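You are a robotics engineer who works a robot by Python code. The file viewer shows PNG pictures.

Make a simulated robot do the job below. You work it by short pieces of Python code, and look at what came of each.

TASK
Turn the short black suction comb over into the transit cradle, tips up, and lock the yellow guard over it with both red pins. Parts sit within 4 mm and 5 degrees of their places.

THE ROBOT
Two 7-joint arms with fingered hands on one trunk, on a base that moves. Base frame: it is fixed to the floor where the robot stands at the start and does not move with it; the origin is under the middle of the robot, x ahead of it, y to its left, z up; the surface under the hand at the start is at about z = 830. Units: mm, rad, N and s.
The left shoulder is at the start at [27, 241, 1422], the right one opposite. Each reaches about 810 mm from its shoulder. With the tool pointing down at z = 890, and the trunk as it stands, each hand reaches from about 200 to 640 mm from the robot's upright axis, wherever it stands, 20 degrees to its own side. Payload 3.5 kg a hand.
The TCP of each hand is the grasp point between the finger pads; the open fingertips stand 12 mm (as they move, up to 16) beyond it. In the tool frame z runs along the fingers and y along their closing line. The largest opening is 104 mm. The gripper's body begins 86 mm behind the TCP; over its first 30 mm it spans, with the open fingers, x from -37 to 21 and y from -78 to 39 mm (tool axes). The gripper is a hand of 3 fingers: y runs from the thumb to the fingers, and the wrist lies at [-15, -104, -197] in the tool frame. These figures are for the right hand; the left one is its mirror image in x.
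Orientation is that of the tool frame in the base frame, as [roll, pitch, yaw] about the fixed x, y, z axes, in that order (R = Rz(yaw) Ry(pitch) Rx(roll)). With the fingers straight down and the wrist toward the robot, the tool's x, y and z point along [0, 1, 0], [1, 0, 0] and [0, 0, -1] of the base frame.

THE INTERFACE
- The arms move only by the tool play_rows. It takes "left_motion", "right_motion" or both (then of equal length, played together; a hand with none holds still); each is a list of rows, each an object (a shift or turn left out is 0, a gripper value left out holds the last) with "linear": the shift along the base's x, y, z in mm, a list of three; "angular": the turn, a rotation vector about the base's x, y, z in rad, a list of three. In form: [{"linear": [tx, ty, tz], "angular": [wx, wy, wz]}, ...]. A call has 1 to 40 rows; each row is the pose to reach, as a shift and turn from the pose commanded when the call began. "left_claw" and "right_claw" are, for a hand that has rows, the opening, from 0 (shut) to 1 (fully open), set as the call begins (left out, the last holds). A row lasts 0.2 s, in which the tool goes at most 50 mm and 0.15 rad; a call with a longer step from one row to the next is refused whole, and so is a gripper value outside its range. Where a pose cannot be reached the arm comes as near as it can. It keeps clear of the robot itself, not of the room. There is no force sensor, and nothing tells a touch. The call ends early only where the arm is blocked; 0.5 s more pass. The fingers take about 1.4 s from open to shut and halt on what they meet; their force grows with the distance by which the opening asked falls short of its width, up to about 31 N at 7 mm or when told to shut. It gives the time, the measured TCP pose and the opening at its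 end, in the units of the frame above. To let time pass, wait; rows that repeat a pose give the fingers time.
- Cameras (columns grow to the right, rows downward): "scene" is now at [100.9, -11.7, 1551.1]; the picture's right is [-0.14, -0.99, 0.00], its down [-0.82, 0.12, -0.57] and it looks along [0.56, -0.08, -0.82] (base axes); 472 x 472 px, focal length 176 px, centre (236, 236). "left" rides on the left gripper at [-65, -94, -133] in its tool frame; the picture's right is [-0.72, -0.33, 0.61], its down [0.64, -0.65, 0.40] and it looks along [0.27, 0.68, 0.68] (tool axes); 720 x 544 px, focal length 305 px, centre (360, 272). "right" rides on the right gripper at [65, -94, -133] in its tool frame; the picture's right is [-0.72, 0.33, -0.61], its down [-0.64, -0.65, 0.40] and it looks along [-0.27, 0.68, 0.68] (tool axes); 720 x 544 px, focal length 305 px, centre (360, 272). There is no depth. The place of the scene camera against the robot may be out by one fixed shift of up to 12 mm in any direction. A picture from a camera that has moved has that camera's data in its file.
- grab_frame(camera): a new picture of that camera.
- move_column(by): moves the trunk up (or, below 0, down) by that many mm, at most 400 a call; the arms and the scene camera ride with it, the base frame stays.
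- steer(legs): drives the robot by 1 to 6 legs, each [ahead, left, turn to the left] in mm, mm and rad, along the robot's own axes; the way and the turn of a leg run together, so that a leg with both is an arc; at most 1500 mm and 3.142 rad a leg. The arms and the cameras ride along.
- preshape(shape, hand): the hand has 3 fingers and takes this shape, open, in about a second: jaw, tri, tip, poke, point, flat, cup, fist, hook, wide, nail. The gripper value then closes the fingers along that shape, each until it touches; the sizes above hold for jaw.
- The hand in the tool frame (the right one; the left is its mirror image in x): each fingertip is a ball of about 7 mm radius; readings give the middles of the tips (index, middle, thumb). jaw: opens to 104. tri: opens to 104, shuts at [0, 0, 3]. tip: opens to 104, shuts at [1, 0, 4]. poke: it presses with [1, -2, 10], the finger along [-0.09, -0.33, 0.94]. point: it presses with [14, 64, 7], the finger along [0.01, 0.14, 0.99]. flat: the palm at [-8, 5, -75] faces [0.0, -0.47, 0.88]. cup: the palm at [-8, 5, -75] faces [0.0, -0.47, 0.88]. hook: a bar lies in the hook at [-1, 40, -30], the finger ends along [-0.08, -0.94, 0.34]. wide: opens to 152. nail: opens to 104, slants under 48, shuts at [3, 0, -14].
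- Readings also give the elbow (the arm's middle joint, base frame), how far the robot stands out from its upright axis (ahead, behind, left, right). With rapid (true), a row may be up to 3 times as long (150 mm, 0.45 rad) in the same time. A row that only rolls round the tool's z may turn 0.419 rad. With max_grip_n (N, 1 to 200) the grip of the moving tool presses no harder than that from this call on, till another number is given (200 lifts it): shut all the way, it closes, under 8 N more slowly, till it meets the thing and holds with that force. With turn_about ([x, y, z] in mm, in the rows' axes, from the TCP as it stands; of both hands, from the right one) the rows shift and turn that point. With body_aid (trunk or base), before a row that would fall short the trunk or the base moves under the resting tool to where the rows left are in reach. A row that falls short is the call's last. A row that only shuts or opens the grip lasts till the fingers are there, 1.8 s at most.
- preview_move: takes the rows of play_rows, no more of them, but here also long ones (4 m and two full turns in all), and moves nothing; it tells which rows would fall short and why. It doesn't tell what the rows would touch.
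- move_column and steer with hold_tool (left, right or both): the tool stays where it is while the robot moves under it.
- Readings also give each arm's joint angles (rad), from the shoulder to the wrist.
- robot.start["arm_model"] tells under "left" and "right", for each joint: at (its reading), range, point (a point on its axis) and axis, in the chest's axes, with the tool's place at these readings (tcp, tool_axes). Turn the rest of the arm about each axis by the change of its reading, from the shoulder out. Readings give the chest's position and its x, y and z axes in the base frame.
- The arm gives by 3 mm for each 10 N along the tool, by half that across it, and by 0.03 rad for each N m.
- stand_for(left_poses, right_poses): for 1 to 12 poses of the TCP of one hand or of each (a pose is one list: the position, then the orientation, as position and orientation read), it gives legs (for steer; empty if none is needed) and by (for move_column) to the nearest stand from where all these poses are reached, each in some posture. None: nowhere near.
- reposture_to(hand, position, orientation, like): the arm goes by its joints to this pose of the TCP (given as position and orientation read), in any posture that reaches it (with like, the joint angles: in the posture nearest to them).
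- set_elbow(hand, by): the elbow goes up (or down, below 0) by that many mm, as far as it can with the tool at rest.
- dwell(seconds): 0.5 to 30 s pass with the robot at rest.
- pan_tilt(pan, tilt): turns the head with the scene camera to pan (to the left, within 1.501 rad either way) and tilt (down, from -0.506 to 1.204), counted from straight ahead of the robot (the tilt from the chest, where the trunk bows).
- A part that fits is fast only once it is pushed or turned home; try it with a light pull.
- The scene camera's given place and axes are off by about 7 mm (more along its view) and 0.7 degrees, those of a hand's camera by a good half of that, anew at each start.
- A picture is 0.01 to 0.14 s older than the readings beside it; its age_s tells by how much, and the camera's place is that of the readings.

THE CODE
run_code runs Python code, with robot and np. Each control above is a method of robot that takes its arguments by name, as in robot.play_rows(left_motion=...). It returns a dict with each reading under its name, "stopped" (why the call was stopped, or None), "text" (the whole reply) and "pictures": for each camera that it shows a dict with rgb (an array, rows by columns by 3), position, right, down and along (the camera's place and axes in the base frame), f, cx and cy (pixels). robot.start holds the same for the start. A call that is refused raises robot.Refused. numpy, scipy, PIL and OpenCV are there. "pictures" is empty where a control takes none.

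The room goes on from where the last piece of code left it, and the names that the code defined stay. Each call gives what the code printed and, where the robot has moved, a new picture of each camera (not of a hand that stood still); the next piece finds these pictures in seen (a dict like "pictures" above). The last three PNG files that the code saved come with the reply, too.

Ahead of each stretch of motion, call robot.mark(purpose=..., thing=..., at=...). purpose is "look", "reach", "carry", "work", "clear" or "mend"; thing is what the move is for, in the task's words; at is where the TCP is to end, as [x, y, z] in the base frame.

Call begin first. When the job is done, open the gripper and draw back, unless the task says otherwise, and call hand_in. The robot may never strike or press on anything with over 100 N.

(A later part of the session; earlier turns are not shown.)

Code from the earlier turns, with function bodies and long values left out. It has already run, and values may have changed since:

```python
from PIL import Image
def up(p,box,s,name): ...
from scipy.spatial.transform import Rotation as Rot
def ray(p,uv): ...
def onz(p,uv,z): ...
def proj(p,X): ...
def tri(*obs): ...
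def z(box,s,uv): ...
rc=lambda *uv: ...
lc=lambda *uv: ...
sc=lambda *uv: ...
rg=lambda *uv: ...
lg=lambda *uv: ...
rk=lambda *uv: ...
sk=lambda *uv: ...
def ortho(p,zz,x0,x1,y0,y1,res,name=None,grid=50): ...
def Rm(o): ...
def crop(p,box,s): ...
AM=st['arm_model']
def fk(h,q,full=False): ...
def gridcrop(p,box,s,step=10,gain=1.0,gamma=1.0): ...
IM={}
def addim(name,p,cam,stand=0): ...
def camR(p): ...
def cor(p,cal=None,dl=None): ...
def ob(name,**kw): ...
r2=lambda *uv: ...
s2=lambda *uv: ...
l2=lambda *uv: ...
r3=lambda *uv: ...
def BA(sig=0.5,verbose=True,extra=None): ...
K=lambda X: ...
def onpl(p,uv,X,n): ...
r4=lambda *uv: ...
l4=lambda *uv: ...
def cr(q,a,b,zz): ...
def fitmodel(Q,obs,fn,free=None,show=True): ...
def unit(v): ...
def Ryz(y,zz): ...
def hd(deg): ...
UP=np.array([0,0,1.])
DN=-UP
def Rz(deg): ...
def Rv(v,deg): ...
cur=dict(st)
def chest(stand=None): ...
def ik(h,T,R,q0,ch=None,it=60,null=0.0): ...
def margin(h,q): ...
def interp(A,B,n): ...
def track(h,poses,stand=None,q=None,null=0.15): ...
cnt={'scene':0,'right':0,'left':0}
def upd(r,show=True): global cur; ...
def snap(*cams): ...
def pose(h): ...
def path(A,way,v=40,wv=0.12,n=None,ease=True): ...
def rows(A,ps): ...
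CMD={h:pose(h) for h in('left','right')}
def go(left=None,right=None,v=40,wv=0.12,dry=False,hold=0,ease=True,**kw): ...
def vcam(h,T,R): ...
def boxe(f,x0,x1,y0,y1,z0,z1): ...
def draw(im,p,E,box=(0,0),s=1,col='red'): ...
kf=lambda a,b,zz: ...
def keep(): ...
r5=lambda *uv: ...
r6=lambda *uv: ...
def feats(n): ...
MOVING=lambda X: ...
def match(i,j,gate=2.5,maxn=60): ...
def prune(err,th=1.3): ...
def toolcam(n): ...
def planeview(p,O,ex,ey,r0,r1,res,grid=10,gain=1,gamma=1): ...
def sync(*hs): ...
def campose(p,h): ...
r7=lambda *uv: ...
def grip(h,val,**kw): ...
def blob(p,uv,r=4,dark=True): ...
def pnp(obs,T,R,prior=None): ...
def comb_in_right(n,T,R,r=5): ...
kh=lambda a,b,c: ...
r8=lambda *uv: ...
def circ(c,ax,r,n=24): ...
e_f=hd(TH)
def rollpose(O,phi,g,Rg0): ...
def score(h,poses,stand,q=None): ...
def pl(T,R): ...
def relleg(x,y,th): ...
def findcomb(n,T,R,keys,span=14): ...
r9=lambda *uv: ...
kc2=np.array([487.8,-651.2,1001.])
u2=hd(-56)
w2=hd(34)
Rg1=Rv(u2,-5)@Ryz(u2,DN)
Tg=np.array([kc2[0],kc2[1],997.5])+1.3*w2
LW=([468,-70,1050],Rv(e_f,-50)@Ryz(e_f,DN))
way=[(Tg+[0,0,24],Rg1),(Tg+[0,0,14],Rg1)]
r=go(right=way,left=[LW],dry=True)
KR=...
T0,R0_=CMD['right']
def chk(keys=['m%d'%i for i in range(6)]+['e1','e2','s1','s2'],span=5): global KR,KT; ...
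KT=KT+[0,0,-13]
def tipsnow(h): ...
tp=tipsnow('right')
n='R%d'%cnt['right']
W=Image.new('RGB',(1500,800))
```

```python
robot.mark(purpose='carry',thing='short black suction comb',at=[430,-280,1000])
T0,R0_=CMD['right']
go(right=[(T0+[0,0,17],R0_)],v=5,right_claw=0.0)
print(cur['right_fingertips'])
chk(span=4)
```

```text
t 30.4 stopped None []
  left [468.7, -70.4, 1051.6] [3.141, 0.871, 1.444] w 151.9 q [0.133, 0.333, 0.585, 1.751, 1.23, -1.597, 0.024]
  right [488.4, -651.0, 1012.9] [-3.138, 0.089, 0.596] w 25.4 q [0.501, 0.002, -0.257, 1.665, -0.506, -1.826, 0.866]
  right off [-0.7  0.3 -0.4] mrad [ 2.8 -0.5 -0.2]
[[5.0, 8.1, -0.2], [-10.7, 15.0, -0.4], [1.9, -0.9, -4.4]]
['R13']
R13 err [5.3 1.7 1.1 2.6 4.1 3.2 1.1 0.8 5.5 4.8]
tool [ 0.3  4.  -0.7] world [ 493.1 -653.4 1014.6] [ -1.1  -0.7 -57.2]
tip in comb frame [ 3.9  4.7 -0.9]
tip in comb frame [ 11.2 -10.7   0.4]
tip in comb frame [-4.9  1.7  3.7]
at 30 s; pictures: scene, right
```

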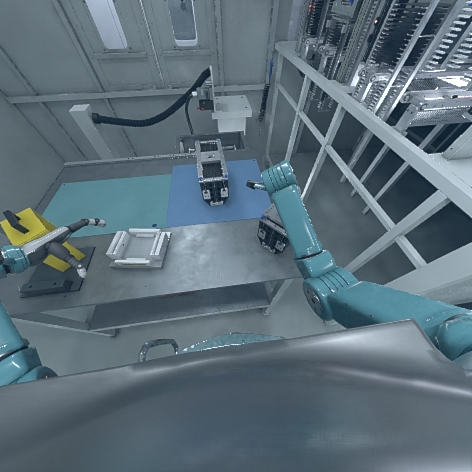

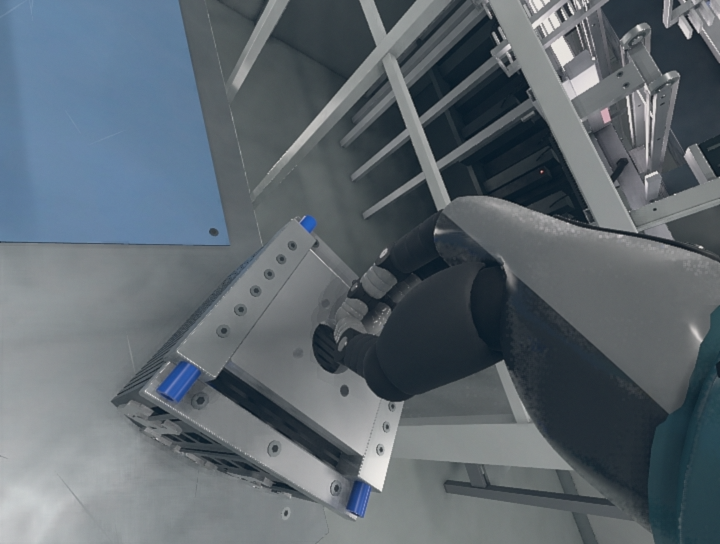

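```python
print(keep())
n='R%d'%cnt['right'];Tc,Rc=campose(IM[n],'right')
KT,KR=findcomb(n,Rc.T@(kc2-Tc),Rc.T@Rz(-56),['m%d'%i for i in range(6)]+['e1','e2','s1','s2'],5);print('world',Tc+Rc@KT,np.degrees(Rot.from_matrix(Rc@KR).as_euler('xyz')))
def chestm(x,y,hdg,dz):
    p=0.0185-dz*0.0213/70;D=Rz(hdg)
    return np.array([x,y,0])+D@np.array([4-dz*12.5/70,0,0])+[0,0,1422.5+dz],D@Rot.from_euler('y',p).as_matrix()
rng=np.random.default_rng(0)
def sols(h,T,R,ch,n=14):
    lim=np.array(AM[h]['range']);out=[]
    for k in range(n):
        q0=np.array([rng.uniform(-.2,1),rng.uniform(.2,.9),rng.uniform(-1,.2),1.3,rng.uniform(-2.5,2.5),rng.choice([-1.3,1.3]),rng.uniform(-2.8,2.8)])
        q,e,pts=ik(h,T,R,q0,ch,it=50,null=0.2)
        if e<1 and not any(np.sign(q[5])==np.sign(o[5]) and abs(q[6]-o[6])<1.2 and abs(q[4]-o[4])<1.2 for o in out): out.append(q)
    return out
def follow(h,q,ps,ch):
    mm=9;we=0
    for T,R in ps:
        q,e,pts=ik(h,T,R,q,ch,it=10,null=0.2);mm=min(mm,margin(h,q));we=max(we,e)
    return q,mm,we,pts
def Vpose(c,ang,near,h,rad=65):
    """hand on the corner that lies in direction ang from c; near: thumb toward the robot"""
    d=hd(ang);y=hd(ang-90) if h=='left' else hd(ang+90)
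    return np.array(c)+rad*d,Ryz(y if near else -y,-d)
def flip(c0,c1,beta,sgn,yaw,lift,N=24):
    out=[]
    for s in np.linspace(0,1,N+1)[1:]:
        out.append((c0+(c1-c0)*s+UP*lift*min(1,3*s,3*(1-s)),Rz(yaw*s)@Rv(hd(beta),180*s*sgn)))
    return out
c0=np.array([488,-651,913.])
for name,Ln,Rn,beta,yaw,c1,stand in(('P3a',True,False,101,12,np.array([460,-590,920.]),(40,-730,13,-150)),
                                 ('P3b',False,True,57,0,np.array([470,-600,920.]),(45,-520,-30,-230)),
                                 ('Mfn',False,False,79,-35,np.array([470,-600,920.]),(50,-590,-11,-230))):
    ch=chestm(*stand)
    for h,ang,near in(('left',79,Ln),('right',259,Rn)):
        T,R=Vpose(c0,ang,near,h)
        for q in sols(h,T,R,ch):
            s=''
            for sgn in(1,-1):
                q1,mm,we,pts=follow(h,q,[(c+M@(T-c0),M@R) for c,M in flip(c0,c1,beta,sgn,yaw,75)],ch)
                s+=' | %d: m %.2f e %.0f'%(sgn,mm,we)+(' end '+str(np.round(q1,1).tolist()) if we<2 else '')
            print(name,h,np.round(q,1).tolist(),s)
```

```text
['S10', 'R14', 'L10']
R14 err [0.3 0.1 0.1 0.1 0.1 0.2 0.4 0.1 1.  1.4]
world [ 488.9 -650.9 1002.1] [  0.3   0.  -55.8]
P3a left [0.9, 0.4, -1.6, 0.8, 0.2, 1.0, 2.3]  | 1: m 0.00 e 517 | -1: m 0.80 e 0 end [0.5, 0.7, -0.9, 1.4, -0.6, 1.2, -0.4]
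P3a left [1.1, 0.4, -2.1, 0.8, -2.4, -1.1, -1.0]  | 1: m 0.17 e 0 end [1.3, 0.7, -2.3, 1.4, -2.6, -1.2, 2.0] | -1: m 0.00 e 281
P3a left [0.6, 0.2, -0.4, 0.8, 2.0, -1.2, -0.4]  | 1: m 0.16 e 0 end [0.4, 0.6, -0.7, 1.4, 2.4, -1.3, 2.8] | -1: m 0.00 e 49
P3a right [0.5, 0.4, -0.6, 1.1, 2.2, -1.5, 2.9]  | 1: m 0.00 e 562 | -1: m 0.23 e 0 end [0.7, 0.1, -0.3, 0.6, 1.9, -1.4, -0.4]
P3a right [0.5, 0.4, -0.5, 1.1, -1.0, 1.6, -0.3]  | 1: m 0.47 e 0 end [0.9, 0.3, -1.5, 0.6, -0.0, 1.2, 2.5] | -1: m 0.00 e 153
P3a right [1.3, 0.5, -2.3, 1.1, -2.7, -1.3, 2.1]  | 1: m 0.00 e 560 | -1: m 0.12 e 0 end [1.1, 0.2, -2.1, 0.6, -2.5, -1.3, -0.9]
P3b left [1.1, 0.9, -1.6, 1.3, -0.2, 1.5, -0.6]  | 1: m 0.52 e 0 end [1.0, 1.0, -1.6, 1.3, 0.2, 1.1, 2.4] | -1: m 0.00 e 30
P3b left [1.5, 0.8, -2.4, 1.3, -2.9, -1.5, 2.3]  | 1: m 0.00 e 713 | -1: m 0.00 e 13
P3b right [1.2, 0.5, -1.9, 1.4, -2.3, -0.6, -1.3]  | 1: m 0.27 e 0 end [1.5, 0.4, -2.3, 1.7, -2.3, -0.8, 1.9] | -1: m 0.00 e 246
P3b right [0.6, 0.4, -0.9, 1.4, -0.8, 0.6, 3.0]  | 1: m 0.00 e 416 | -1: m 0.22 e 0 end [0.5, 0.4, -0.9, 1.7, -1.0, 0.9, 0.1]
P3b right [1.1, 0.5, -1.7, 1.4, 0.6, 0.5, 2.0]  | 1: m 0.00 e 416 | -1: m 0.74 e 0 end [0.7, 0.5, -1.2, 1.7, -0.7, 0.7, -0.1]
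P3b right [0.4, 0.2, -0.5, 1.4, 1.8, -0.8, 0.1]  | 1: m 0.01 e 0 end [0.8, 0.5, -1.2, 1.7, 2.5, -0.7, 3.0] | -1: m 0.09 e 0 end [0.3, 0.2, -0.5, 1.7, 1.8, -1.2, -2.9]
Mfn left [1.1, 0.5, -1.4, 0.9, -0.5, 1.8, -0.4]  | 1: m 0.00 e 33 | -1: m 0.00 e 39
Mfn left [1.5, 0.4, -2.4, 0.9, -2.8, -1.8, 2.3]  | 1: m 0.00 e 633 | -1: m 0.00 e 110
Mfn left [1.0, 0.5, -1.0, 0.9, 2.5, -1.9, 2.9]  | 1: m 0.00 e 605 | -1: m 0.18 e 0 end [0.5, 0.5, -0.4, 1.2, 2.1, -1.4, -0.1]
Mfn right [1.0, 0.4, -1.1, 0.9, 2.5, -1.8, 2.9]  | 1: m 0.00 e 432 | -1: m 0.00 e 23
Mfn right [0.9, 0.4, -1.0, 0.9, -0.7, 1.8, -0.3]  | 1: m 0.26 e 0 end [-0.5, -0.1, -0.5, 2.1, 1.2, 0.0, -0.0] | -1: m 0.00 e 174
at 30 s; pictures: none, as the robot has not moved
```

```python
ortho(cor('S10'),0,-400,1500,-2400,0,2.0,'a.png',200)
res=[]
qL=np.array([0.6,0.2,-0.4,0.8,2.0,-1.2,-0.4]);qR=np.array([0.5,0.4,-0.5,1.1,-1.0,1.6,-0.3])
c0=np.array([488,-651,906.])
for stand in((45,-700,10,-150),(45,-700,10,-220),(45,-680,5,-190),(45,-730,15,-220),(50,-660,8,-220)):
  for c1,yaw in(([460,-590,926.],12),([450,-600,926.],8)):
    ch=chestm(*stand);s=''
    for h,ang,near,q in(('left',79,True,qL),('right',259,False,qR)):
        T,R=Vpose(c0,ang,near,h);q,e,p0=ik(h,T,R,q,ch,it=40,null=0.2)
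        q1,mm,we,pts=follow(h,q,[(c+M@(T-c0),M@R) for c,M in flip(c0,np.array(c1),101,1,yaw,75,16)],ch)
        s+='\n   %s m %.2f e %.0f %s -> %s'%(h,mm,max(e,we),np.round(q,1).tolist(),np.round(q1,1).tolist())
    print(stand,c1,yaw,s)
```

```text
(45, -700, 10, -150) [460, -590, 926.0] 12 
   left m 0.14 e 0 [0.4, 0.2, -0.3, 0.9, 2.0, -1.2, -0.3] -> [0.3, 0.7, -0.6, 1.5, 2.4, -1.1, 2.9]
   right m 0.47 e 0 [0.6, 0.5, -0.8, 1.0, -0.8, 1.6, -0.4] -> [0.9, 0.3, -1.5, 0.6, -0.0, 1.2, 2.5]
(45, -700, 10, -150) [450, -600, 926.0] 8 
   left m 0.15 e 0 [0.4, 0.2, -0.3, 0.9, 2.0, -1.2, -0.3] -> [0.3, 0.7, -0.7, 1.5, 2.4, -1.2, 2.9]
   right m 0.48 e 0 [0.6, 0.5, -0.8, 1.0, -0.8, 1.6, -0.4] -> [0.9, 0.5, -1.5, 0.9, 0.0, 1.0, 2.4]
(45, -700, 10, -220) [460, -590, 926.0] 12 
   left m 0.06 e 0 [0.4, 0.3, -0.3, 1.3, 1.9, -1.0, -0.0] -> [0.3, 0.9, -0.7, 1.8, 2.5, -1.0, 2.9]
   right m 0.49 e 0 [0.5, 0.6, -0.7, 1.4, -0.8, 1.4, -0.1] -> [1.1, 0.5, -1.6, 1.1, 0.1, 0.9, 2.5]
(45, -700, 10, -220) [450, -600, 926.0] 8 
   left m 0.05 e 0 [0.4, 0.3, -0.3, 1.3, 1.9, -1.0, -0.0] -> [0.4, 0.9, -0.8, 1.8, 2.5, -1.0, 3.0]
   right m 0.55 e 0 [0.5, 0.6, -0.7, 1.4, -0.8, 1.4, -0.1] -> [1.0, 0.7, -1.6, 1.3, 0.1, 0.8, 2.4]
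(45, -680, 5, -190) [460, -590, 926.0] 12 
   left m 0.12 e 0 [0.3, 0.3, -0.3, 1.3, 1.9, -1.0, -0.1] -> [0.2, 0.8, -0.6, 1.8, 2.4, -1.0, 2.9]
   right m 0.48 e 0 [0.6, 0.5, -0.8, 1.1, -0.8, 1.6, -0.3] -> [1.1, 0.3, -1.6, 0.8, 0.0, 1.1, 2.5]
(45, -680, 5, -190) [450, -600, 926.0] 8 
   left m 0.11 e 0 [0.3, 0.3, -0.3, 1.3, 1.9, -1.0, -0.1] -> [0.2, 0.8, -0.7, 1.8, 2.4, -1.0, 2.9]
   right m 0.48 e 0 [0.6, 0.5, -0.8, 1.1, -0.8, 1.6, -0.3] -> [1.0, 0.5, -1.6, 1.1, 0.1, 1.0, 2.5]
(45, -730, 15, -220) [460, -590, 926.0] 12 
   left m 0.04 e 0 [0.5, 0.2, -0.4, 1.2, 1.9, -1.1, -0.1] -> [0.5, 0.8, -0.8, 1.7, 2.5, -1.1, 3.0]
   right m 0.52 e 0 [0.4, 0.6, -0.6, 1.5, -0.8, 1.4, -0.1] -> [1.0, 0.6, -1.6, 1.2, 0.1, 0.8, 2.5]
(45, -730, 15, -220) [450, -600, 926.0] 8 
   left m 0.04 e 0 [0.5, 0.2, -0.4, 1.2, 1.9, -1.1, -0.1] -> [0.5, 0.8, -0.8, 1.7, 2.5, -1.1, 3.0]
   right m 0.59 e 0 [0.4, 0.6, -0.6, 1.5, -0.8, 1.4, -0.1] -> [1.0, 0.7, -1.5, 1.4, 0.1, 0.7, 2.4]
(50, -660, 8, -220) [460, -590, 926.0] 12 
   left m 0.06 e 0 [0.3, 0.3, -0.4, 1.4, 1.9, -0.9, -0.0] -> [0.3, 0.9, -0.8, 1.9, 2.5, -0.8, 2.9]
   right m 0.49 e 0 [0.5, 0.7, -0.7, 1.4, -0.8, 1.5, -0.2] -> [1.1, 0.6, -1.6, 1.2, 0.1, 1.0, 2.5]
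(50, -660, 8, -220) [450, -600, 926.0] 8 
   left m 0.05 e 0 [0.3, 0.3, -0.4, 1.4, 1.9, -0.9, -0.0] -> [0.4, 0.9, -0.8, 1.9, 2.5, -0.9, 3.0]
   right m 0.53 e 0 [0.5, 0.7, -0.7, 1.4, -0.8, 1.5, -0.2] -> [1.0, 0.7, -1.6, 1.3, 0.1, 0.9, 2.5]
at 30 s; pictures: a.png
```

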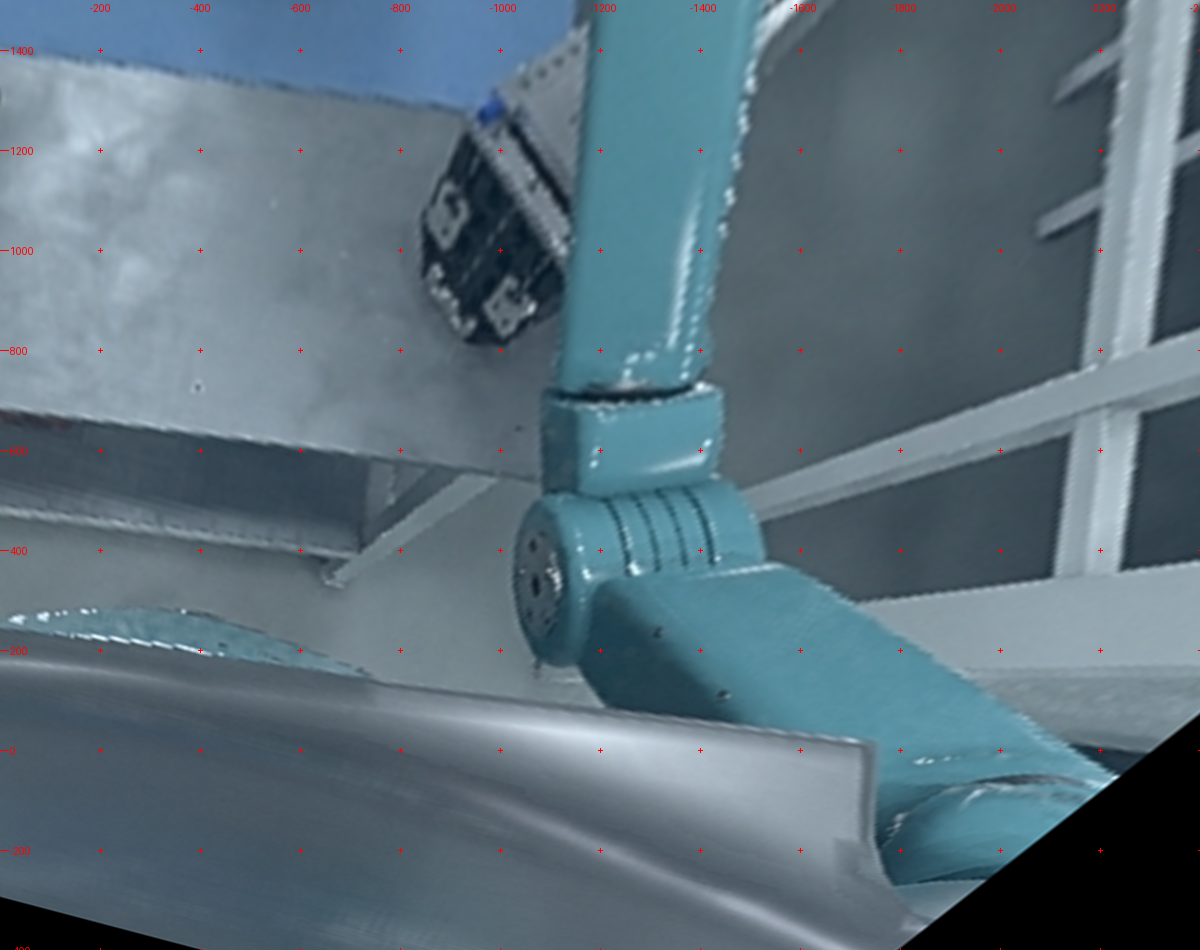

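```python
gridcrop(IM['S0'],(280,0,472,340),4,20,gain=1.3,gamma=.8).save('a.png')
gridcrop(IM['S10'],(250,0,472,340),4,20,gain=1.3,gamma=.8).save('b.png')
gridcrop(IM['R2'],(0,0,720,544),2,40,gain=1.3,gamma=.8).save('c.png')
```

```text
at 30 s; pictures: a.png, b.png, c.png
```

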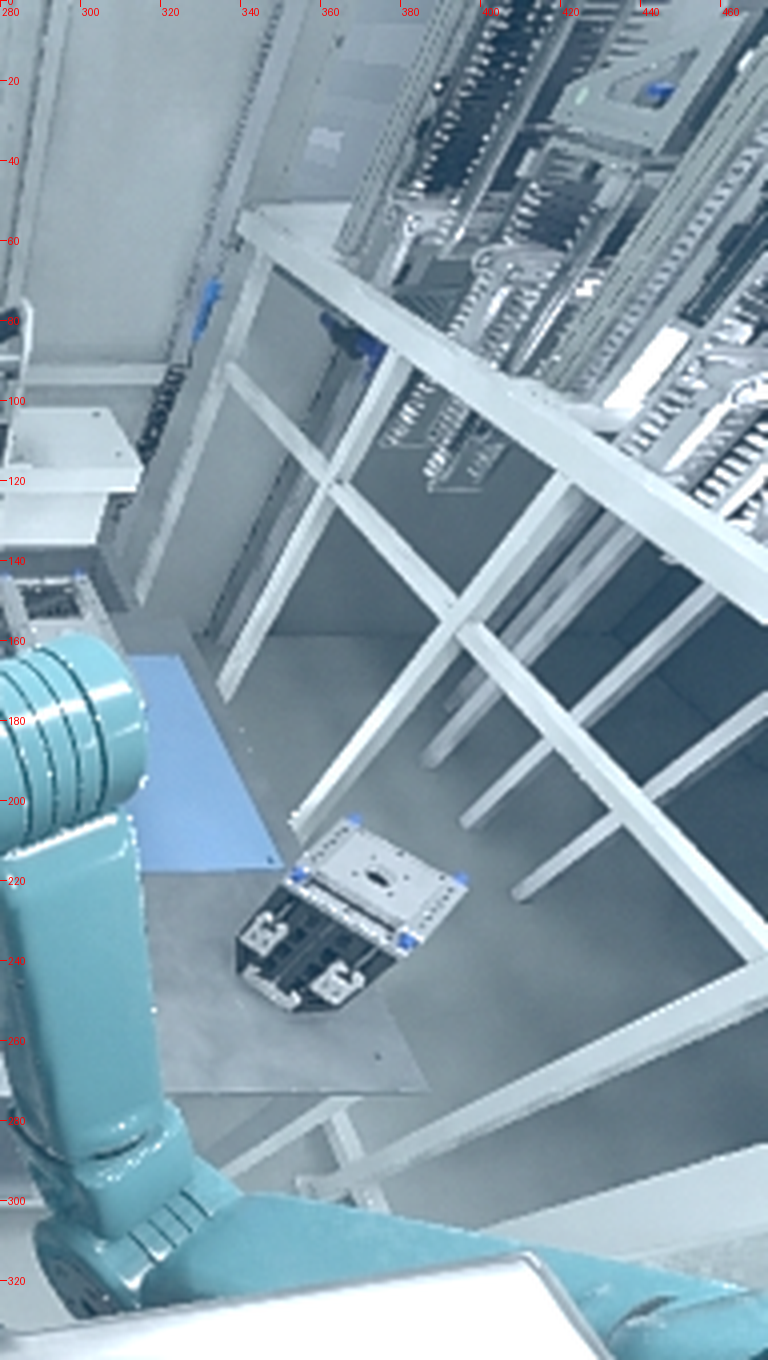

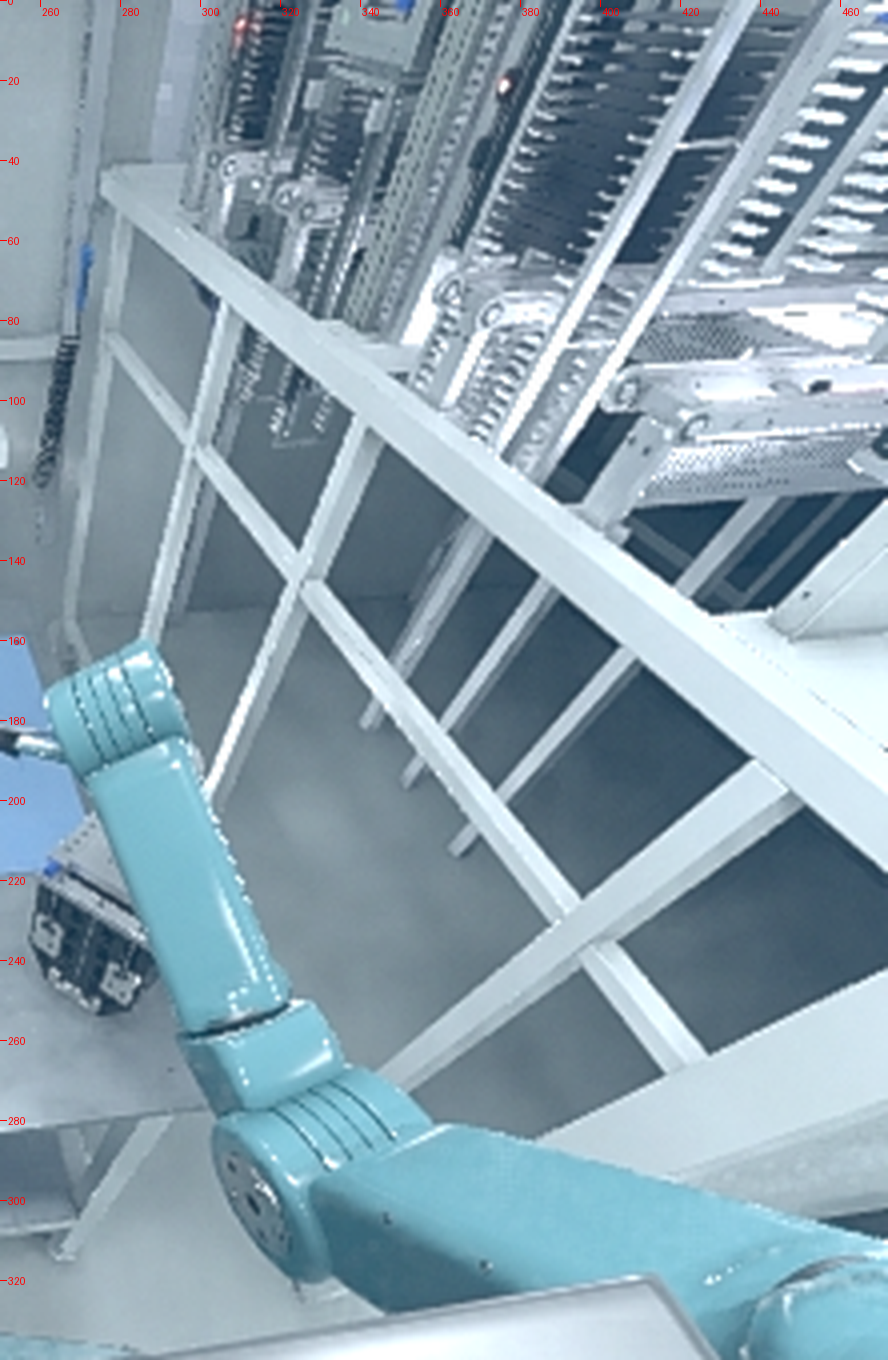

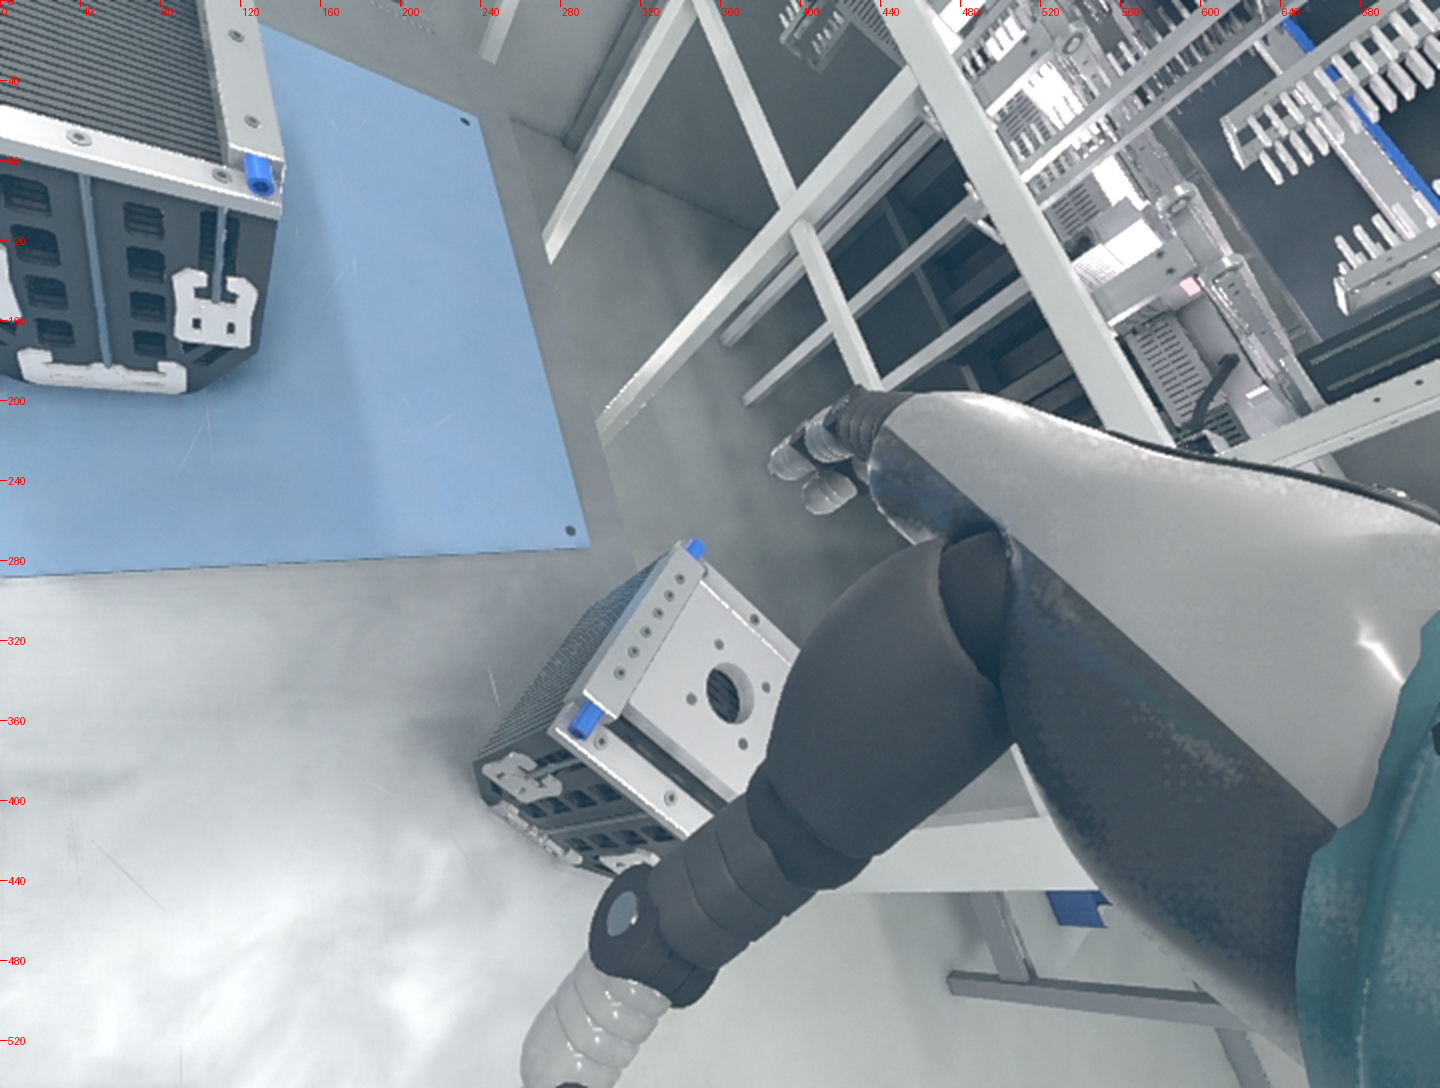

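```python
A=lambda *uv:z((280,0),4,uv);B=lambda *uv:z((250,0),4,uv)
for nm,a,b in(('far top',A(243,215),B(103,172)),('j1',A(338,482),B(203,446)),('j2',A(478,620),B(320,578)),('j2top',A(555,468),B(357,412)),('j3',A(748,958),B(555,918)),('leg',A(518,898),B(457,853))):
    print(nm,*tri((cor('S0'),a),(cor('S10'),b)))
s10=cor('S10')
print('j3 top',onz(s10,B(760,760),1000),'near post',[onz(s10,B(690,1065),zz) for zz in(500,600,700)],[onz(s10,B(888,970),zz) for zz in(700,900,1000)])
print('feet',onz(cor('S0'),A(298,1180),0),onz(s10,B(295,1297),0),onz(s10,B(60,1258),0))
gridcrop(IM['S2'],(290,230,472,345),7,10,gain=1.3,gamma=.8).save('a.png')
gridcrop(IM['R8'],(380,340,720,544),4,20,gain=1.3,gamma=.8).save('b.png')
```

```text
far top [ 2337.5 -1340.   1147.8] [0.5, 0.5]
j1 [ 1541.7 -1278.5   889.3] [0.1, 0.1]
j2 [ 1028.7 -1217.1   897.1] [0.0, 0.0]
j2top [ 1076.4 -1203.9  1099.9] [0.0, 0.0]
j3 [  394.9 -1124.4   866.8] [0.0, 0.0]
leg [ 1057.2 -2124.4   -31.3] [0.0, 0.0]
j3 top [  448.1 -1300.7  1000. ] near post [array([  274.4, -1567.4,   500. ]), array([  259.1, -1445.6,   600. ]), array([  243.8, -1323.8,   700. ])] [array([  286.4, -1682.1,   700. ]), array([  244.9, -1346.4,   900. ]), array([  224.1, -1178.5,  1000. ])]
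feet [  398.4 -1081.5     0. ] [  156.3 -1062.5     0. ] [ 335.1 -657.4    0. ]
at 30 s; pictures: a.png, b.png
```

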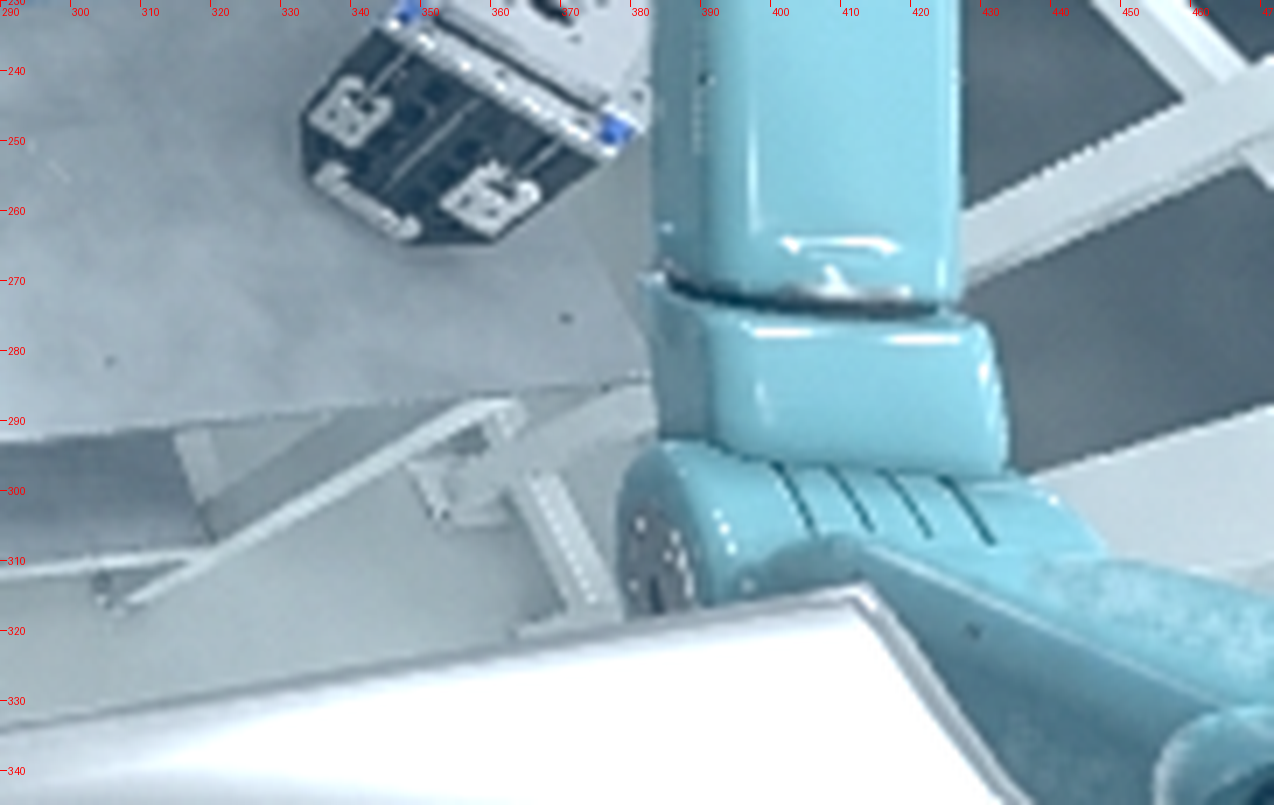

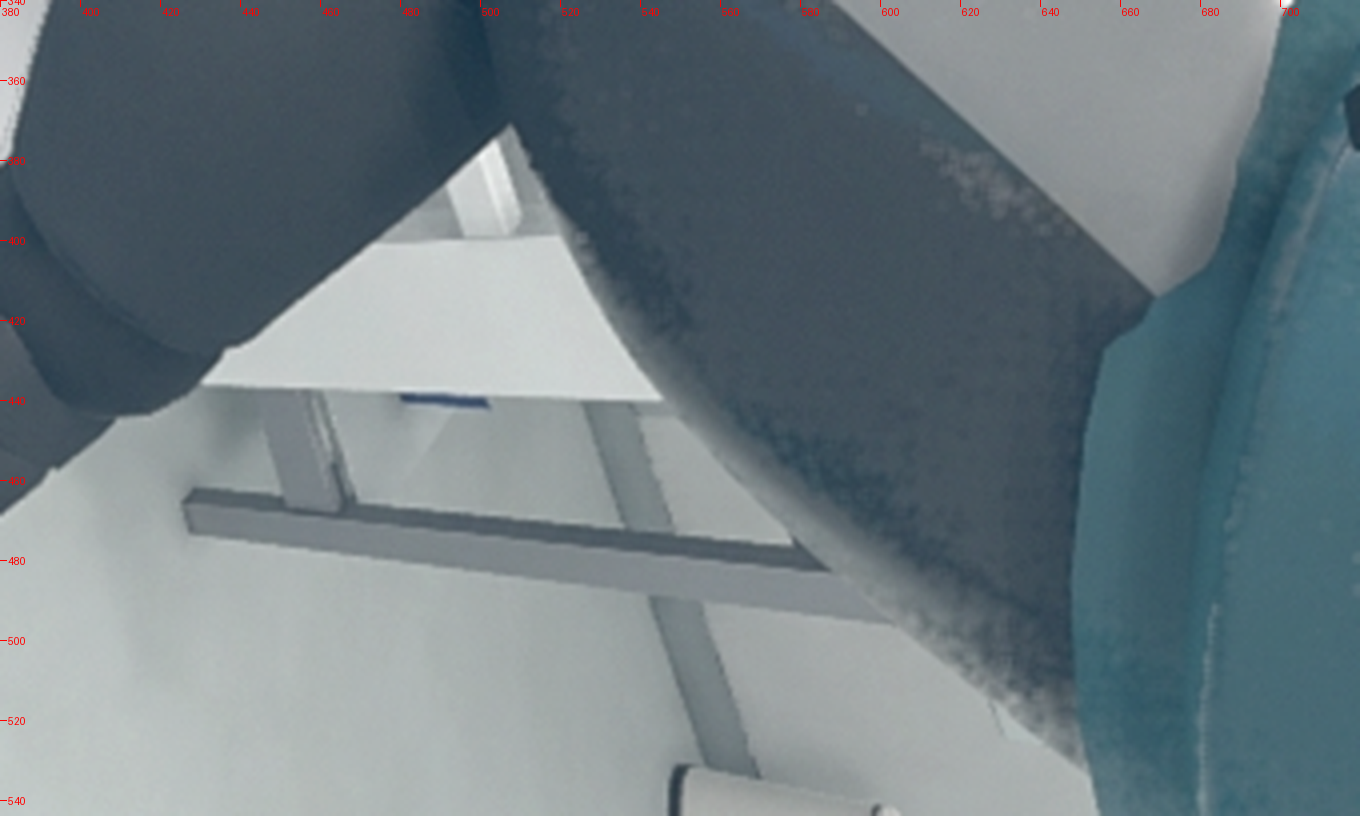

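```python
def follow(h,q,ps,ch):
    mm=9;we=0;E=[]
    for T,R in ps:
        q,e,pts=ik(h,T,R,q,ch,it=10,null=0.2);mm=min(mm,margin(h,q));we=max(we,e);E.append(pts[3])
    return q,mm,we,np.array(E)
for stand in((55,-520,0,-200),(55,-520,5,-200),(50,-560,0,-200),(50,-560,6,-170),(55,-500,0,-240),(60,-480,3,-200)):
  for c1,yaw in(([450,-540,926.],5),([460,-500,926.],5)):
    ch=chestm(*stand);s=''
    for h,ang,near,q in(('left',79,True,qL),('right',259,False,qR)):
        T,R=Vpose(c0,ang,near,h);q,e,p0=ik(h,T,R,q,ch,it=40,null=0.2)
        q1,mm,we,E=follow(h,q,[(c+M@(T-c0),M@R) for c,M in flip(c0,np.array(c1),101,1,yaw,75,16)],ch)
        s+='\n   %s m %.2f e %.0f %s -> %s elbow %s %s'%(h,mm,max(e,we),np.round(q,1).tolist(),np.round(q1,1).tolist(),p0[3],E[E[:,1].argmin()] if h=='right' else E[-1])
    print(stand,c1,yaw,s)
```

```text
(55, -520, 0, -200) [450, -540, 926.0] 5 
   left m 0.02 e 0 [0.2, 0.1, -0.5, 1.5, 1.8, -0.6, -0.1] -> [0.2, 0.8, -0.8, 1.9, 2.3, -0.8, 3.0] elbow [ 187.7 -249.1  928.4] [167.9 -84.2 995.4]
   right m 0.18 e 0 [0.8, 0.7, -1.0, 0.9, -0.6, 1.9, -0.4] -> [1.1, 0.6, -1.7, 1.1, 0.1, 1.1, 2.4] elbow [ 289.6 -934.4 1045. ] [ 297.3 -963.3 1089.4]
(55, -520, 0, -200) [460, -500, 926.0] 5 
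   left m 0.11 e 0 [0.2, 0.1, -0.5, 1.5, 1.8, -0.6, -0.1] -> [0.2, 0.9, -0.7, 1.9, 2.5, -0.8, 2.9] elbow [ 187.7 -249.1  928.4] [ 165.7  -65.2 1012.9]
   right m 0.18 e 0 [0.8, 0.7, -1.0, 0.9, -0.6, 1.9, -0.4] -> [1.1, 0.5, -1.7, 1.1, 0.1, 1.0, 2.4] elbow [ 289.6 -934.4 1045. ] [ 301.6 -957.7 1086.9]
(55, -520, 5, -200) [450, -540, 926.0] 5 
   left m 0.03 e 0 [0.3, 0.1, -0.6, 1.4, 1.8, -0.7, -0.1] -> [0.4, 0.7, -0.9, 1.9, 2.4, -0.8, 3.0] elbow [ 185.4 -255.2  932.9] [166.1 -86.2 995.5]
   right m 0.22 e 0 [0.7, 0.8, -0.9, 1.0, -0.6, 1.8, -0.4] -> [1.0, 0.8, -1.6, 1.2, 0.1, 1.0, 2.4] elbow [ 290.4 -946.6 1045.3] [ 301.1 -972.5 1091.5]
(55, -520, 5, -200) [460, -500, 926.0] 5 
   left m 0.09 e 0 [0.3, 0.1, -0.6, 1.4, 1.8, -0.7, -0.1] -> [0.4, 0.8, -0.9, 1.8, 2.5, -0.9, 2.9] elbow [ 185.4 -255.2  932.9] [ 161.5  -69.2 1009.4]
   right m 0.22 e 0 [0.7, 0.8, -0.9, 1.0, -0.6, 1.8, -0.4] -> [1.0, 0.7, -1.7, 1.2, 0.1, 1.0, 2.4] elbow [ 290.4 -946.6 1045.3] [ 305.5 -967.2 1088.4]
(50, -560, 0, -200) [450, -540, 926.0] 5 
   left m 0.11 e 0 [0.2, 0.2, -0.4, 1.5, 1.8, -0.7, -0.1] -> [0.2, 0.9, -0.7, 1.9, 2.5, -0.8, 2.9] elbow [ 177.4 -272.6  929.3] [ 157.6 -103.2 1014.2]
   right m 0.26 e 0 [0.8, 0.6, -1.0, 1.0, -0.7, 1.8, -0.4] -> [1.1, 0.6, -1.7, 1.1, 0.1, 1.0, 2.4] elbow [ 286.8 -960.9 1034.7] [ 300.7 -986.4 1077. ]
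(50, -560, 0, -200) [460, -500, 926.0] 5 
   left m 0.14 e 0 [0.2, 0.2, -0.4, 1.5, 1.8, -0.7, -0.1] -> [0.2, 0.9, -0.6, 1.8, 2.5, -1.0, 2.9] elbow [ 177.4 -272.6  929.3] [ 150.9  -92.8 1024.1]
   right m 0.27 e 0 [0.8, 0.6, -1.0, 1.0, -0.7, 1.8, -0.4] -> [1.1, 0.4, -1.7, 1.1, 0.1, 1.0, 2.4] elbow [ 286.8 -960.9 1034.7] [ 305.3 -979.6 1074.6]
(50, -560, 6, -170) [450, -540, 926.0] 5 
   left m 0.13 e 0 [0.3, 0.1, -0.5, 1.2, 1.9, -0.8, -0.2] -> [0.3, 0.7, -0.9, 1.7, 2.4, -0.9, 2.9] elbow [ 177.6 -294.7  965.4] [ 143.5 -127.5 1022.1]
   right m 0.25 e 0 [0.7, 0.7, -0.9, 0.9, -0.7, 1.8, -0.5] -> [1.0, 0.6, -1.6, 1.1, 0.1, 1.1, 2.4] elbow [ 297.3 -954.4 1057.1] [ 308.9 -984.6 1099.6]
(50, -560, 6, -170) [460, -500, 926.0] 5 
   left m 0.14 e 0 [0.3, 0.1, -0.5, 1.2, 1.9, -0.8, -0.2] -> [0.3, 0.7, -0.8, 1.6, 2.4, -1.1, 2.9] elbow [ 177.6 -294.7  965.4] [ 139.6 -118.  1029.2]
   right m 0.26 e 0 [0.7, 0.7, -0.9, 0.9, -0.7, 1.8, -0.5] -> [1.0, 0.5, -1.6, 1.0, 0.1, 1.0, 2.4] elbow [ 297.3 -954.4 1057.1] [ 313.2 -978.1 1096.7]
(55, -500, 0, -240) [450, -540, 926.0] 5 
   left m 0.00 e 66 [0.3, 0.2, -0.6, 1.6, 1.7, -0.5, 0.2] -> [0.3, 0.8, -0.9, 2.1, 2.3, -0.6, 3.0] elbow [ 204.9 -215.2  892.7] [195.3 -52.9 971.6]
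   right m 0.19 e 0 [0.8, 0.8, -0.9, 1.1, -0.6, 1.9, -0.3] -> [1.2, 0.8, -1.7, 1.3, 0.1, 1.0, 2.5] elbow [ 279.2 -943.6 1020.3] [ 290.3 -965.1 1067. ]
(55, -500, 0, -240) [460, -500, 926.0] 5 
   left m 0.00 e 18 [0.3, 0.2, -0.6, 1.6, 1.7, -0.5, 0.2] -> [0.3, 0.9, -0.8, 2.0, 2.5, -0.7, 3.0] elbow [ 204.9 -215.2  892.7] [185.8 -34.1 988.6]
   right m 0.20 e 0 [0.8, 0.8, -0.9, 1.1, -0.6, 1.9, -0.3] -> [1.2, 0.7, -1.7, 1.3, 0.1, 1.0, 2.5] elbow [ 279.2 -943.6 1020.3] [ 295.  -960.2 1064.4]
(60, -480, 3, -200) [450, -540, 926.0] 5 
   left m 0.00 e 22 [0.3, 0.1, -0.6, 1.4, 1.8, -0.6, -0.1] -> [0.4, 0.7, -1.0, 1.9, 2.3, -0.7, 3.0] elbow [ 198.  -231.4  932. ] [185.7 -63.8 984.9]
   right m 0.11 e 0 [0.8, 0.8, -1.0, 0.9, -0.6, 1.9, -0.5] -> [1.0, 0.8, -1.7, 1.2, 0.1, 1.2, 2.4] elbow [ 296.1 -911.7 1056.5] [ 297.9 -942.  1103.8]
(60, -480, 3, -200) [460, -500, 926.0] 5 
   left m 0.01 e 0 [0.3, 0.1, -0.6, 1.4, 1.8, -0.6, -0.1] -> [0.3, 0.7, -0.9, 1.9, 2.3, -0.8, 3.0] elbow [ 198.  -231.4  932. ] [173.4 -48.5 993. ]
   right m 0.12 e 0 [0.8, 0.8, -1.0, 0.9, -0.6, 1.9, -0.5] -> [1.1, 0.7, -1.7, 1.2, 0.1, 1.1, 2.4] elbow [ 296.1 -911.7 1056.5] [ 301.8 -937.7 1101.3]
at 30 s; pictures: none, as the robot has not moved
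```

```python
c0=np.array([488.5,-651,914.]);c1=np.array([490,-545,918.])
for stand in((60,-480,-30,-200),(60,-470,-20,-200),(55,-500,-38,-170)):
    ch=chestm(*stand);print(stand)
    for h,ang,near in(('left',79,False),('right',259,True)):
        T,R=Vpose(c0,ang,near,h)
        for q in sols(h,T,R,ch,12):
            for sgn in(1,-1):
                q1,mm,we,E=follow(h,q,[(c+M@(T-c0),M@R) for c,M in flip(c0,c1,57,sgn,0,75,20)],ch)
                if we<2: print('  ',h,sgn,'m %.2f'%min(mm,margin(h,q)),np.round(q,1).tolist(),'->',np.round(q1,1).tolist(),'elbow',E[0],E[-1],'ymin %.0f'%E[:,1].min())
```

```text
(60, -480, -30, -200)
   left 1 m 0.52 [0.8, 0.7, -1.2, 1.2, -0.5, 1.5, -0.4] -> [0.9, 0.9, -1.6, 1.1, 0.2, 1.2, 2.4] elbow [ 473.6 -220.  1057.4] [ 476.6 -182.8 1087.5] ymin -220
   left -1 m 0.16 [0.7, 0.7, -0.9, 1.2, 2.5, -1.5, 2.8] -> [0.3, 0.5, -0.1, 1.1, 2.1, -1.5, -0.2] elbow [ 452.5 -219.  1030.3] [ 386.3 -226.7  971.2] ymin -227
   right 1 m 0.00 [0.4, 0.1, -0.2, 1.3, 1.7, -1.1, -0.1] -> [0.6, 0.4, -1.1, 1.6, 2.3, -0.8, 3.0] elbow [  67.9 -800.4  939.6] [  79.3 -883.2  982.6] ymin -883
   right -1 m 0.58 [0.8, 0.5, -1.3, 1.3, -0.0, 0.6, 2.4] -> [0.6, 0.4, -1.0, 1.6, -0.9, 0.9, -0.1] elbow [  85.7 -927.9 1023.7] [  72.6 -869.9  971.6] ymin -933
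   right 1 m 0.26 [1.2, 0.5, -2.0, 1.3, -2.3, -0.8, -1.2] -> [1.4, 0.3, -2.3, 1.6, -2.3, -0.8, 1.9] elbow [ 136.1 -952.6 1095. ] [ 197.2 -921.8 1131.8] ymin -970
(60, -470, -20, -200)
   left 1 m 0.37 [0.9, 0.4, -1.1, 0.9, -0.6, 1.6, -0.3] -> [1.1, 0.6, -1.6, 0.9, 0.1, 1.3, 2.5] elbow [ 443.9 -242.9 1044.8] [ 452.4 -195.2 1071.1] ymin -243
   right -1 m 0.68 [0.6, 0.8, -1.2, 1.4, 0.1, 0.6, 2.3] -> [0.4, 0.6, -0.9, 1.7, -0.9, 0.8, -0.1] elbow [  92.1 -944.3 1030. ] [  78.6 -885.3  973.4] ymin -947
   right 1 m 0.29 [1.0, 0.8, -1.8, 1.4, -2.4, -0.7, -1.3] -> [1.4, 0.6, -2.2, 1.7, -2.3, -0.8, 1.8] elbow [ 141.4 -969.3 1093.5] [ 216.7 -940.3 1130.4] ymin -986
   right 1 m 0.01 [0.2, 0.3, -0.2, 1.4, 1.9, -0.9, -0.1] -> [0.5, 0.6, -1.0, 1.7, 2.3, -0.8, 3.0] elbow [  60.9 -829.3  941.1] [  86.6 -898.9  984.9] ymin -899
   right -1 m 0.00 [0.2, 0.3, -0.2, 1.4, 1.9, -0.9, -0.1] -> [0.1, 0.2, -0.3, 1.7, 1.7, -1.2, -3.0] elbow [  67.8 -816.8  937.1] [  55.3 -778.9  925.2] ymin -817
(55, -500, -38, -170)
   left 1 m 0.46 [0.5, 0.9, -0.9, 1.2, -0.5, 1.5, -0.5] -> [0.7, 1.0, -1.4, 1.1, 0.2, 1.3, 2.3] elbow [ 468.9 -237.3 1075.8] [ 479.1 -214.4 1107.5] ymin -237
   left -1 m 0.23 [0.4, 0.8, -0.6, 1.2, 2.5, -1.6, 2.8] -> [0.2, 0.5, 0.1, 1.1, 2.1, -1.6, -0.3] elbow [ 446.6 -236.8 1051. ] [ 389.  -251.6 1000.5] ymin -252
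   right 1 m 0.06 [0.5, -0.1, -0.3, 0.9, 1.7, -1.1, -0.3] -> [0.6, 0.2, -1.1, 1.3, 2.3, -1.0, 2.9] elbow [  80.4 -791.6  986.5] [  71.2 -844.5 1001.6] ymin -856
   right -1 m 0.59 [1.0, 0.2, -1.8, 0.9, 0.4, 0.8, 2.2] -> [0.7, 0.2, -1.3, 1.3, -0.7, 0.9, -0.3] elbow [ 109.7 -906.6 1070.9] [  78.9 -859.8 1013.7] ymin -922
   right -1 m 0.12 [0.5, -0.1, -0.3, 0.9, -1.4, 1.1, 2.9] -> [0.6, 0.1, -1.0, 1.3, -1.0, 1.0, -0.1] elbow [  83.5 -799.8  990.3] [  65.4 -827.7  991.4] ymin -843
at 30 s; pictures: none, as the robot has not moved
```

```python
STA=(55,-500,-34,-180);HG=93;c0=np.array([488.5,-651,831+HG]);c1=np.array([490,-570,831+170-HG])
x0,y0,h0=cur['robot x, y, heading'];D=Rz(np.degrees(h0)-STA[2])
back=lambda T,R:(D@(T-[STA[0],STA[1],0])+[x0,y0,0],D@R)
chA=chestm(*STA);PRE={};QL={}
for h,ang,near,q in(('left',79,False,[0.5,0.8,-0.7,1.2,2.5,-1.6,2.8]),('right',259,True,[0.9,0.3,-1.5,1.1,0.2,0.7,2.3])):
    T,R=Vpose(c0,ang,near,h);q,e,p0=ik(h,T,R,q,chA,it=40,null=0.2)
    q1,mm,we,E=follow(h,q,[(c+M@(T-c0),M@R) for c,M in flip(c0,c1,57,-1,-4,75,20)],chA)
    print(h,'m %.2f e %.1f'%(min(mm,margin(h,q)),we),np.round(q,2).tolist(),np.round(q1,2).tolist(),E[E[:,1].argmin()])
    T,R=Vpose(c0,ang,near,h,135);T[2]=1125;PRE[h]=back(T,R)
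    QL[h],e,pts=ik(h,*PRE[h],q,it=60,null=0.2);print('  ready',PRE[h][0],np.round(QL[h],2).tolist(),e,pts[3],pts[5])
sync()
qa=np.array(cur['left_joint angles']);c_,C_=chest()
wayL=[]
for s in(.25,.5,.75):
    T,R=fk('left',qa+(QL['left']-qa)*s);wayL.append((C_@T+c_,C_@R));print(wayL[-1][0])
wayL.append(PRE['left'])
qa=np.array(cur['right_joint angles'])
for s in(.15,.3,.5,.75):
    T,R=fk('right',qa+(QL['right']-qa)*s);print('r',C_@T+c_)
r=go(left=wayL,dry=True,wv=0.14)
```

```text
left m 0.20 e 0.0 [0.57, 0.78, -0.8, 1.2, 2.52, -1.58, 2.8] [0.41, 0.5, -0.08, 0.88, 2.08, -1.63, -0.31] [ 411.7 -277.3 1000.3]
  ready [ 433.5 -156.6 1125. ] [0.6, 1.05, -0.82, 1.39, 2.73, -1.61, 2.89] 0.002246720517416736 [ 217.5  122.4 1219.7] [ 478.9   61.9 1140.1]
right m 0.72 e 0.0 [0.95, 0.39, -1.59, 1.13, 0.28, 0.67, 2.24] [0.6, 0.31, -1.15, 1.41, -0.81, 0.83, -0.22] [  80.9 -939.1 1052.9]
  ready [ 508.7 -415.9 1125. ] [1.21, 0.57, -1.75, 1.26, 0.41, 0.72, 2.37] 0.0010231263146174845 [ 251.3 -759.9 1242.4] [ 463.5 -634.5 1109.8]
[ 461.3 -158.2 1122.7]
[ 444.6 -196.2 1156.2]
[ 439.2 -195.2 1151.1]
r [ 593.4 -588.9 1063.4]
r [ 645.7 -499.5 1103.6]
r [ 640.9 -393.7 1122.2]
r [ 574.2 -351.9 1113.2]
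27 rows: every row is in reach
left fingertips at the last pose, as now bent (base frame): [[351.0, -165.0, 1119.0], [350.0, -167.0, 1136.0], [509.0, -119.0, 1125.0]]
at 31 s; pictures: scene, right
```

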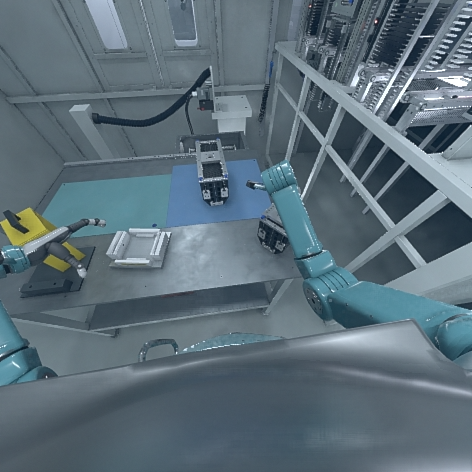

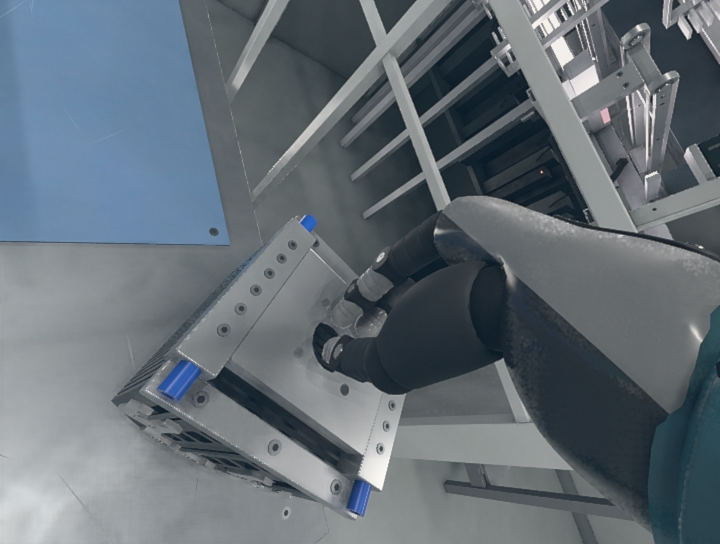

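```python
qa=np.array(cur['right_joint angles']);wayR=[(CMD['right'][0]+[12,8,40],CMD['right'][1])]
for s in(.25,.45,.6,.72,.86):
    T,R=fk('right',qa+(QL['right']-qa)*s);T=C_@T+c_;T[0]=min(T[0],500+(T[0]-500)*0.7);T[2]=max(T[2],1105);wayR.append((T,C_@R))
wayR.append(PRE['right'])
r=go(left=wayL,right=wayR,dry=True,wv=0.135,v=44)
if 'every row' in r['text']:
    robot.mark(purpose='reach',thing='short black suction comb',at=[476,-715,924])
    go(left=wayL,right=wayR,wv=0.135,v=44,left_claw=0.37,right_claw=0.37)
    print(cur['left_fingertips'],cur['right_fingertips'],cur['left_elbow'],cur['right_elbow'])
```

```text
28 rows: every row is in reach
left fingertips at the last pose, as now bent (base frame): [[351.0, -165.0, 1119.0], [350.0, -167.0, 1136.0], [509.0, -119.0, 1125.0]]
right fingertips at the last pose, as now bent (base frame): [[517.0, -410.0, 1131.0], [522.0, -409.0, 1114.0], [500.0, -416.0, 1125.0]]
t 37.2 stopped None []
  left [432.9, -155.5, 1124.8] [-2.998, -1.567, -1.429] w 56.9 q [0.443, 0.941, -0.506, 1.382, 2.562, -1.679, 3.025]
  right [509.0, -417.9, 1124.0] [-1.149, -1.568, -0.144] w 54.7 q [1.377, 0.522, -2.065, 1.253, 0.771, 0.81, 2.176]
  left off [-0.6  1.1 -0.2] mrad [3.8 0.5 3. ]
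  right off [ 0.3 -2.  -1. ] mrad [ 0.4  2.8 -4.6]
[[-6.2, 34.5, 4.2], [11.0, 34.9, 3.7], [-0.3, -36.7, 3.2]] [[6.2, 34.7, 3.9], [-11.3, 35.7, 4.0], [0.2, -35.4, 3.8]] [205.2, 108.9, 1188.2] [269.0, -752.2, 1275.1]
at 37 s; pictures: scene, right, left
```

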